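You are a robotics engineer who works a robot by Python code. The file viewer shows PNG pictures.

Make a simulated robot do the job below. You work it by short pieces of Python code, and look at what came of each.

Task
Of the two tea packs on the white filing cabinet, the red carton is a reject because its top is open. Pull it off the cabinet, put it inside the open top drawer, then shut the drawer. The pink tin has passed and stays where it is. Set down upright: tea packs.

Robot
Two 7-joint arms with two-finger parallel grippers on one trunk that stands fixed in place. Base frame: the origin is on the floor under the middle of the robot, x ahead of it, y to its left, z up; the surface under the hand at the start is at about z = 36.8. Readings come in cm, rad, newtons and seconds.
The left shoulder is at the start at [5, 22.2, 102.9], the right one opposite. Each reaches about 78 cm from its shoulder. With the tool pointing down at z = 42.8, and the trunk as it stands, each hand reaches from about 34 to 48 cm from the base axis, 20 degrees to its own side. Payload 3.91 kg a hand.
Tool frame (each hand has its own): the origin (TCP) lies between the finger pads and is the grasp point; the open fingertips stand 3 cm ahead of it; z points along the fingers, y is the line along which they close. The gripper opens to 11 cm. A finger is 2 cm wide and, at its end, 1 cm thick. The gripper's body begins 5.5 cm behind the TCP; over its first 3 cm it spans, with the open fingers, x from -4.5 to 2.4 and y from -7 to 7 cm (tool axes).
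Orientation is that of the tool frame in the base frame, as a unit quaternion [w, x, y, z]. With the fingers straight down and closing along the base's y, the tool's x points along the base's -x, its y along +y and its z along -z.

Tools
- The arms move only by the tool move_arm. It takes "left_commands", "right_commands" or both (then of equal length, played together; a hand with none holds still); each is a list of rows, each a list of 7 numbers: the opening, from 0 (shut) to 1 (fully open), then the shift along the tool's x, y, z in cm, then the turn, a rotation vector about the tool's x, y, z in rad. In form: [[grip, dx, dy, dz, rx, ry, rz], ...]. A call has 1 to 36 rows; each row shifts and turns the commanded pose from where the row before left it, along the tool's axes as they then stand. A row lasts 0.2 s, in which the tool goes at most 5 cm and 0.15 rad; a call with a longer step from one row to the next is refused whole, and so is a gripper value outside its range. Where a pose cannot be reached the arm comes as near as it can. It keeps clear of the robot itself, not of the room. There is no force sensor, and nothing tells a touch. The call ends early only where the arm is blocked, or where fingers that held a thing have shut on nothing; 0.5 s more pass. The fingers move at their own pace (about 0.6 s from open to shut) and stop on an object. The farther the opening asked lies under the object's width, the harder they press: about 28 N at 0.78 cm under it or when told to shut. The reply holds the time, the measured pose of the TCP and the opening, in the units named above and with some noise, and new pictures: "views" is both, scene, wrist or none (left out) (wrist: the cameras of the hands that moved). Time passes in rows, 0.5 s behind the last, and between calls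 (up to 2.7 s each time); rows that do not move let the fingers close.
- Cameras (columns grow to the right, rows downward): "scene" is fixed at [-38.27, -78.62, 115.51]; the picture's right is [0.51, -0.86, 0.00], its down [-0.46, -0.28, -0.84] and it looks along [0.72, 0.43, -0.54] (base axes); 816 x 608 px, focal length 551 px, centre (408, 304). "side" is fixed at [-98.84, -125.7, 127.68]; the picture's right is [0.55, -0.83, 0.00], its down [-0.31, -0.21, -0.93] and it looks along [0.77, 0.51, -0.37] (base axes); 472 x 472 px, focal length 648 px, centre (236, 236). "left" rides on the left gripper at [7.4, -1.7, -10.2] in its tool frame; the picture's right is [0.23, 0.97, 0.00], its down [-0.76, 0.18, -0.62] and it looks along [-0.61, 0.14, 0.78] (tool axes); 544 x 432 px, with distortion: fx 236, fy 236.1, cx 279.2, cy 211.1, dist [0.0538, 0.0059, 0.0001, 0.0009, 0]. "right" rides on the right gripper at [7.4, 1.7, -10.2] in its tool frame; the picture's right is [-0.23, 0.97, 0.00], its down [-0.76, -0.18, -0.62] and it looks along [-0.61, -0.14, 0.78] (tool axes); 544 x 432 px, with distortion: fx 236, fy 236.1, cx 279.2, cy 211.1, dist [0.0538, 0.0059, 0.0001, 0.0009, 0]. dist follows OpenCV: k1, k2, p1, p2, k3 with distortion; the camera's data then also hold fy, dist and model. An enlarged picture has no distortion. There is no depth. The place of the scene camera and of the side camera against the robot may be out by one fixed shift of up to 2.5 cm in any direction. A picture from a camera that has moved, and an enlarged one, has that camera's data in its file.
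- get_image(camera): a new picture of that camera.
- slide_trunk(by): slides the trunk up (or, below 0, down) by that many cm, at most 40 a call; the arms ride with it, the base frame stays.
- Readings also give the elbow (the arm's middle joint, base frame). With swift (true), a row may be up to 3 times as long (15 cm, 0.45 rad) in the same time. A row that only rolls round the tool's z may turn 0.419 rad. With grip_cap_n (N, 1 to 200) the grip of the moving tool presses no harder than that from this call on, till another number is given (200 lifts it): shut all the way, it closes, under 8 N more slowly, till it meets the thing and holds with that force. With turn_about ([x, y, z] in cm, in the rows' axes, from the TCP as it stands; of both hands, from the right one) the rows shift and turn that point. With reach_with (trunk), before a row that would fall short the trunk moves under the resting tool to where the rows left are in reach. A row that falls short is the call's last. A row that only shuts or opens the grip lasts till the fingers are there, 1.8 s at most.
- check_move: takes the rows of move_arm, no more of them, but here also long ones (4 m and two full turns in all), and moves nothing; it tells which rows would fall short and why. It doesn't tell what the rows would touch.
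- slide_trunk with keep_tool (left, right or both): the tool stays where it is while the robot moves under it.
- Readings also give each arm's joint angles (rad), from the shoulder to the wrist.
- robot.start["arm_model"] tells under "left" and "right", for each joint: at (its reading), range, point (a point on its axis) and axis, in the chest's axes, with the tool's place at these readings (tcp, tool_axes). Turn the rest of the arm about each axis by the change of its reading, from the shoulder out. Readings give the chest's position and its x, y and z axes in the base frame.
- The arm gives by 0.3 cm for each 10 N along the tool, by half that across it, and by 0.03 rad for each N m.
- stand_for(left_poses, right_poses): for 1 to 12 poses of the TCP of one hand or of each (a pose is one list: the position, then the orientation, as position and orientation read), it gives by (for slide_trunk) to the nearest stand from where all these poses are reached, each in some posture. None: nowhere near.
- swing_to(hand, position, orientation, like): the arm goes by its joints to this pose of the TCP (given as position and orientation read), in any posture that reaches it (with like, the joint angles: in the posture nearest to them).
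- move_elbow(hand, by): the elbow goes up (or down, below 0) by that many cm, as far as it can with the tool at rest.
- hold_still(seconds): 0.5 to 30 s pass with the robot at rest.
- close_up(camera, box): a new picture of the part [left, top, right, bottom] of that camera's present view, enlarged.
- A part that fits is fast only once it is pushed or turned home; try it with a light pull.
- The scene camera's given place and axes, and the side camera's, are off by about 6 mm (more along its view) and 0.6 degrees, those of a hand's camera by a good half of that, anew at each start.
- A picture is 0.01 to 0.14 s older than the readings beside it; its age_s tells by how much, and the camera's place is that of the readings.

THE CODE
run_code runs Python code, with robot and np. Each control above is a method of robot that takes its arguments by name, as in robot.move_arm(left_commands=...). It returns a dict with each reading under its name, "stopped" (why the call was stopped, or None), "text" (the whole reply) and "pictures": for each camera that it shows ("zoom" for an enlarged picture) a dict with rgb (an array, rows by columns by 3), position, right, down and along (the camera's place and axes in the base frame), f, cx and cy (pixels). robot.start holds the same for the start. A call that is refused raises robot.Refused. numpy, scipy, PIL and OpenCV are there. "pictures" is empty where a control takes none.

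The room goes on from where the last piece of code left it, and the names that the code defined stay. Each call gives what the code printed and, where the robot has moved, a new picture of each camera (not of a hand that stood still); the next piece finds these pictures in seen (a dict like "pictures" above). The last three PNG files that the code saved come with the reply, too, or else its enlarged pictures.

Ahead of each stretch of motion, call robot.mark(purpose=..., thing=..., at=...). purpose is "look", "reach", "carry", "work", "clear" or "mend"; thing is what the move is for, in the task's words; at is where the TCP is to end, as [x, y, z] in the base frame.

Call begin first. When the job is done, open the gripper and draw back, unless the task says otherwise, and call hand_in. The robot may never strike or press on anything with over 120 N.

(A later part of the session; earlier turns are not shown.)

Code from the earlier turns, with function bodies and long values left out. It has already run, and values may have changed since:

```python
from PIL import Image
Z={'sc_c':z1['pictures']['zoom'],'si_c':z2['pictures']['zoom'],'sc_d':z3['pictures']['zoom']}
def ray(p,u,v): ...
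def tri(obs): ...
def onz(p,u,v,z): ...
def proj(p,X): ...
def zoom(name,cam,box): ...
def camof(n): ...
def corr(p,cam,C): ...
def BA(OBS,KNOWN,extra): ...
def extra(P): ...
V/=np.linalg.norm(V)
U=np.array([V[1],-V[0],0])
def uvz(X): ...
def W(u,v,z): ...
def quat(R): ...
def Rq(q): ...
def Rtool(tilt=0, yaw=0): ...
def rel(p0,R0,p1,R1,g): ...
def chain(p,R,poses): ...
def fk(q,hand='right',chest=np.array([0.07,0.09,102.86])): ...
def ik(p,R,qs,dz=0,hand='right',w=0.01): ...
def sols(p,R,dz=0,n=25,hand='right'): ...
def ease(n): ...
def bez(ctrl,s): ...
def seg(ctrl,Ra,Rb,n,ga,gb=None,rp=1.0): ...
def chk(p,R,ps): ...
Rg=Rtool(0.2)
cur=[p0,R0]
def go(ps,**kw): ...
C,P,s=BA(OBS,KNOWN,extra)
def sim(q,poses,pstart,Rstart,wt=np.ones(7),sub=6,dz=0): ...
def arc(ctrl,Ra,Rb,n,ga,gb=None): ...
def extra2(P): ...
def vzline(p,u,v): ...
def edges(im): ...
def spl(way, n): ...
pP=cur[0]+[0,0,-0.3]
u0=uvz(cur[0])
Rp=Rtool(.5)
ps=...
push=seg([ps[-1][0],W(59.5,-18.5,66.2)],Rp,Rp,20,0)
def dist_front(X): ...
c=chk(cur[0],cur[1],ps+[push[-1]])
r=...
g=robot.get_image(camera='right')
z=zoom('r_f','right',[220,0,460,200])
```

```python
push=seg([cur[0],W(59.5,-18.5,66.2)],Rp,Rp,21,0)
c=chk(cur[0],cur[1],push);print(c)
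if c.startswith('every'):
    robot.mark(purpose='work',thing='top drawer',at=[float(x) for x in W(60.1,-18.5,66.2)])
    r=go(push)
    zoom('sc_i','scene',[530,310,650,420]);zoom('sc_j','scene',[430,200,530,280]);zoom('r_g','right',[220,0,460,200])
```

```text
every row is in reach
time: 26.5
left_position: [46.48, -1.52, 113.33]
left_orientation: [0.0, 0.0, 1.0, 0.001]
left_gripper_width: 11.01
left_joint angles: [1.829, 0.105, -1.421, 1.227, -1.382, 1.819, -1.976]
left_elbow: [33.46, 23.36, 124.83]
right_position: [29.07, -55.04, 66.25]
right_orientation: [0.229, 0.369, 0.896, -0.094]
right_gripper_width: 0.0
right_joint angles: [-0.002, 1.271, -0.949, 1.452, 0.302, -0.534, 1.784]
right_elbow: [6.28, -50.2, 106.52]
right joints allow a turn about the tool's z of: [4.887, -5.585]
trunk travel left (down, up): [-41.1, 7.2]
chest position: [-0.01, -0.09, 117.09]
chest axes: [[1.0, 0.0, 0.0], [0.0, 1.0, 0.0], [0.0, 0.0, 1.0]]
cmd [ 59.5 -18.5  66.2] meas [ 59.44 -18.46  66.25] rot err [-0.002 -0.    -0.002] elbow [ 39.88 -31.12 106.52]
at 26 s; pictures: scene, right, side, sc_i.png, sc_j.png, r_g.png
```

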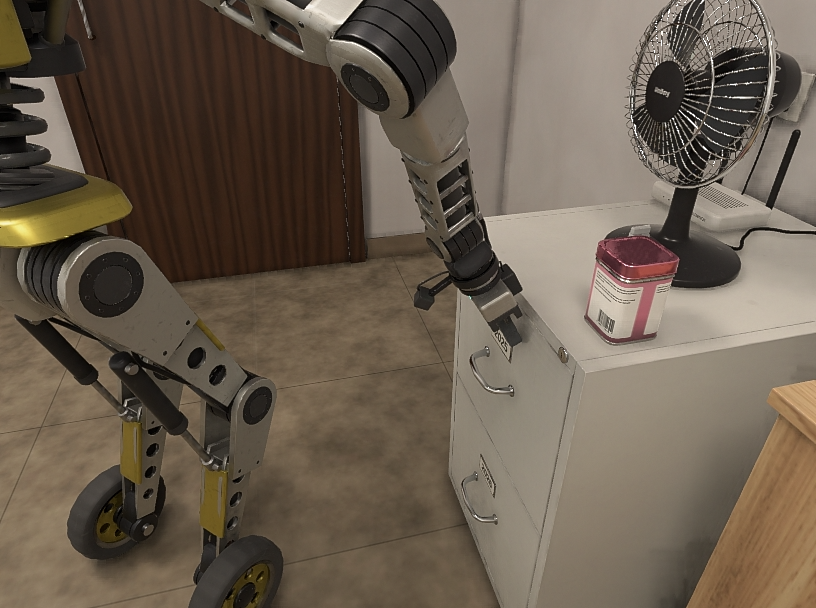

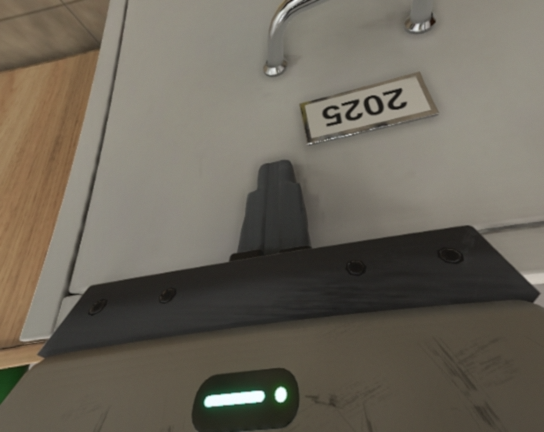

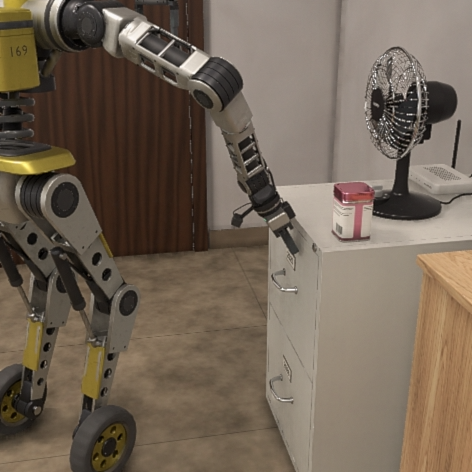

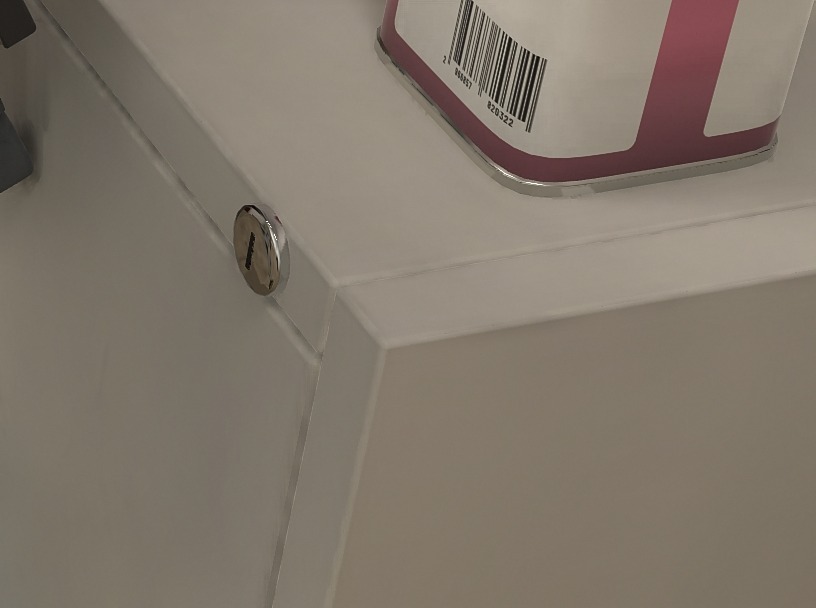

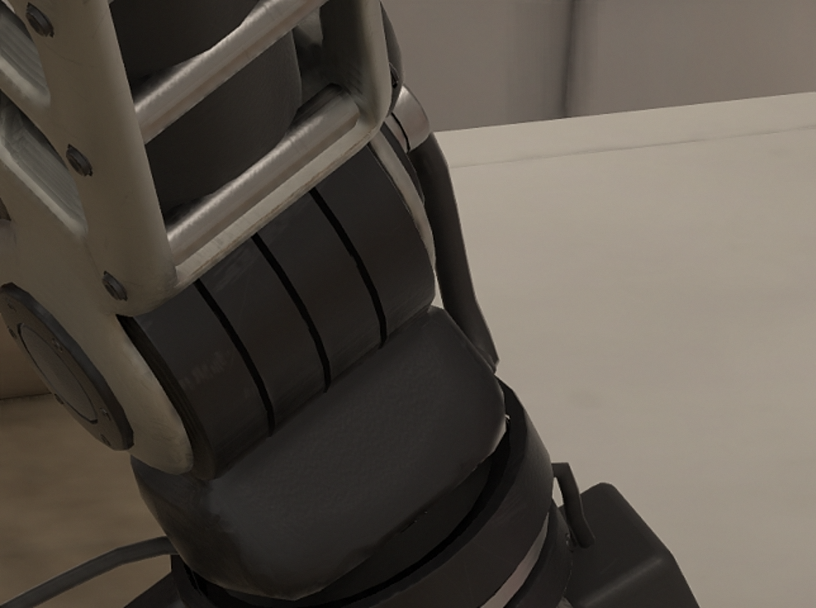

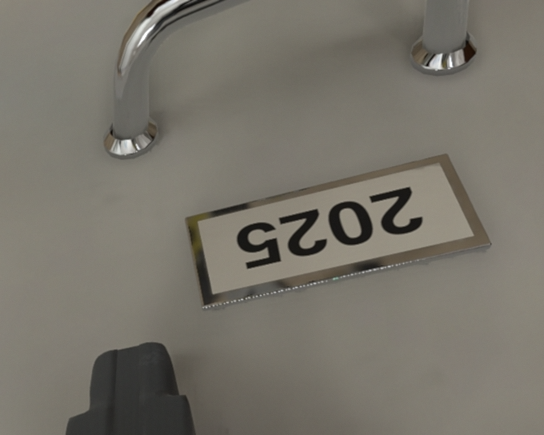

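```python
zoom('sc_k','scene',[480,480,600,570]);zoom('sc_l','scene',[460,290,580,410]);zoom('r_h','right',[0,200,160,360])
```

```text
at 26 s; pictures: sc_k.png, sc_l.png, r_h.png
```

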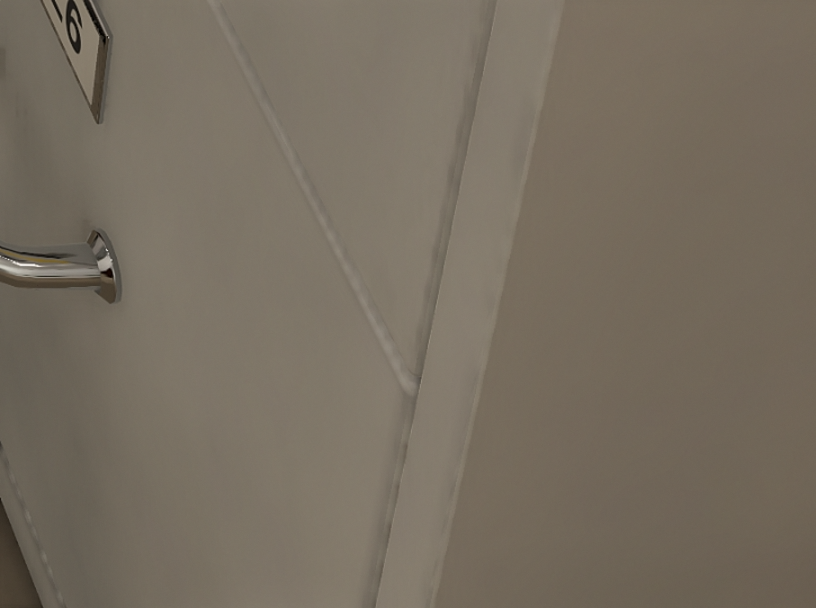

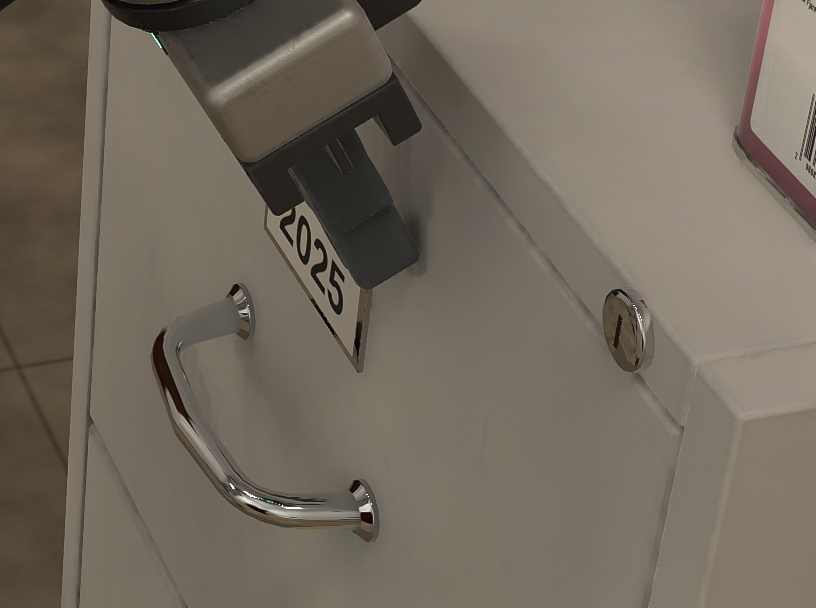

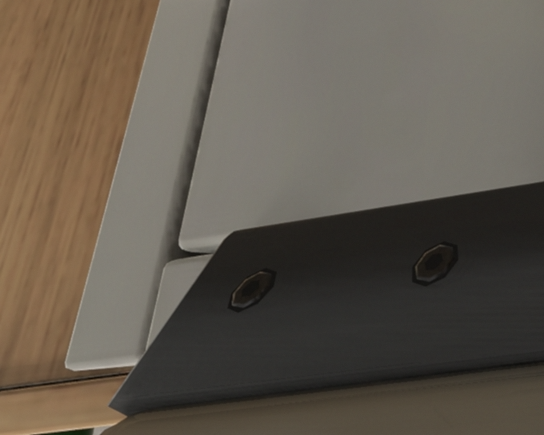

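```python
pe=W(47,-18.5,73)
ps=seg([cur[0],W(53,-18.5,67.5),pe],Rp,Rp,6,0,1)
robot.mark(purpose='clear',thing='top drawer',at=[float(x) for x in pe])
r=go(ps)
zoom('sc_m','scene',[430,200,720,600]);zoom('sc_n','scene',[530,310,650,420]);zoom('sc_o','scene',[480,480,600,570])
print(np.abs(Z['sc_n']['rgb'][:200,370:].astype(int)-Z['sc_nc']['rgb'][:200,370:]).mean())
```

```text
time: 28.1
left_position: [46.48, -1.54, 113.32]
left_orientation: [0.0, 0.0, 1.0, 0.001]
left_gripper_width: 11.01
left_joint angles: [1.829, 0.105, -1.421, 1.227, -1.382, 1.819, -1.976]
left_elbow: [33.46, 23.36, 124.83]
right_position: [20.19, -46.1, 72.93]
right_orientation: [0.229, 0.369, 0.895, -0.095]
right_gripper_width: 10.96
right_joint angles: [-0.319, 1.546, -0.935, 2.063, -0.079, -0.86, 2.344]
right_elbow: [5.18, -51.82, 114.26]
right joints allow a turn about the tool's z of: [0.524, -5.236]
trunk travel left (down, up): [-41.1, 7.2]
chest position: [-0.01, -0.09, 117.09]
chest axes: [[1.0, 0.0, 0.0], [0.0, 1.0, 0.0001], [0.0, -0.0001, 1.0]]
cmd [ 47.  -18.5  73. ] meas [ 46.84 -18.4   72.93] rot err [ 0.    -0.001 -0.002] elbow [ 40.25 -33.05 114.26]
4.42973841554559
at 28 s; pictures: scene, right, side, sc_m.png, sc_n.png, sc_o.png
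```

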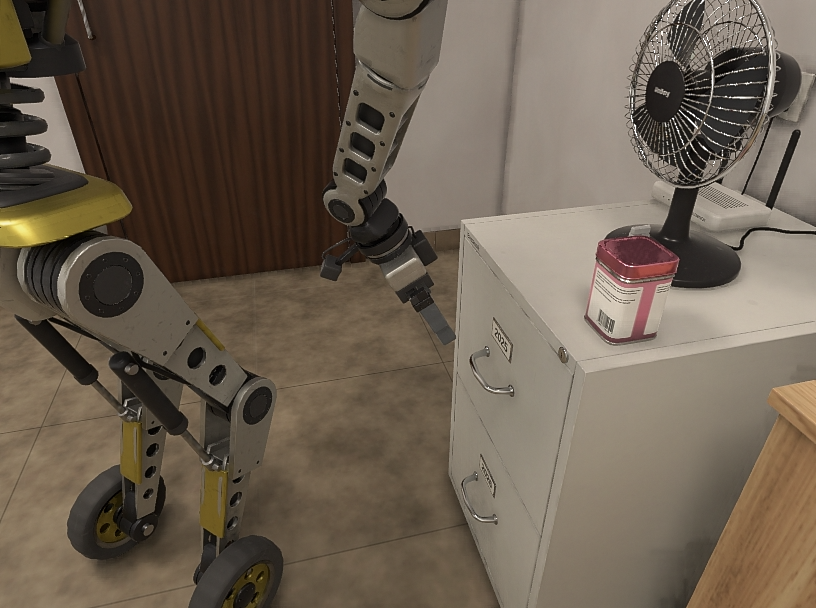

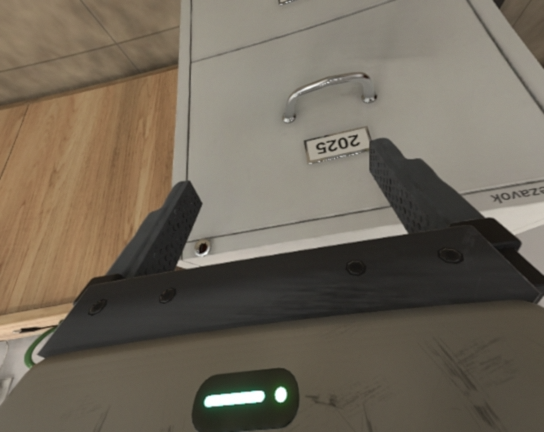

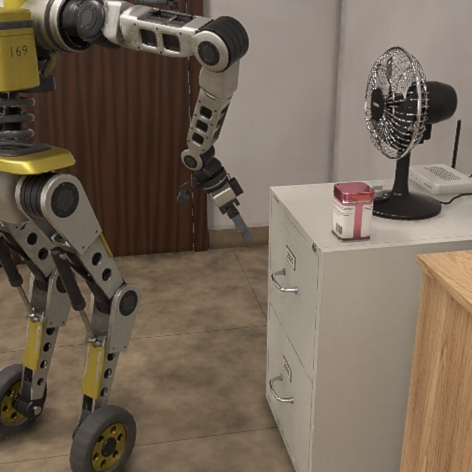

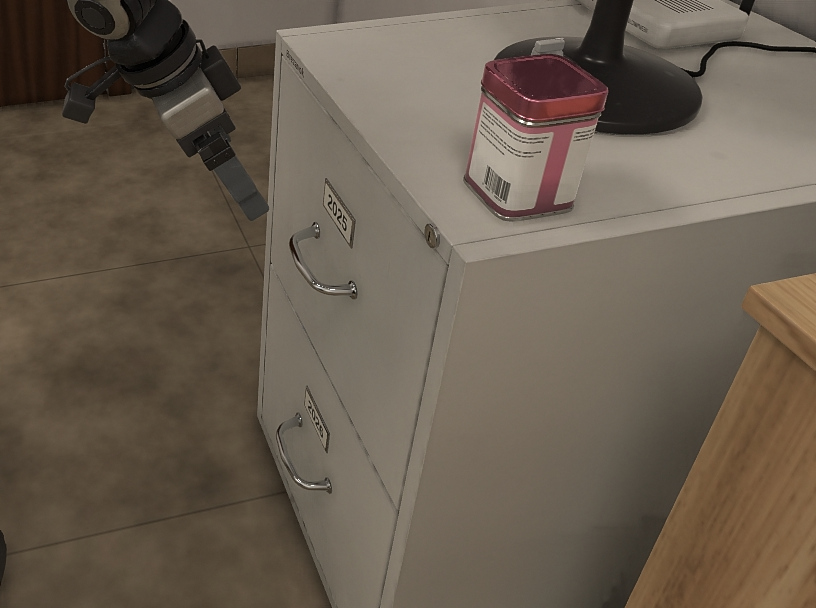

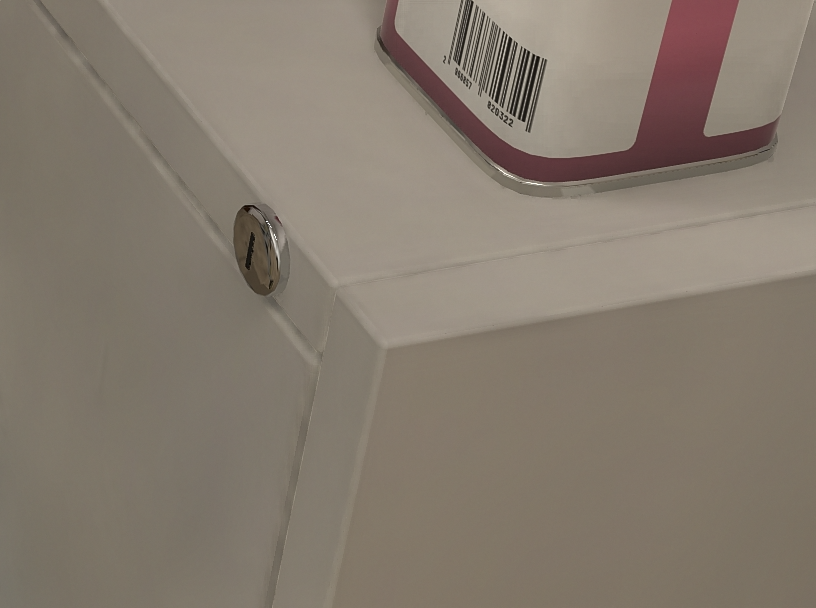

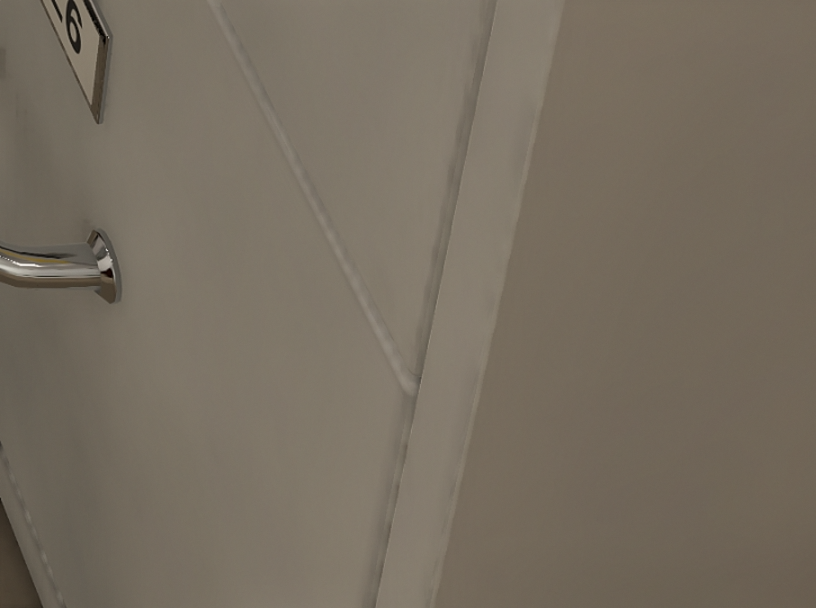

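Request:
hand_in()

```text
Handed in.
```

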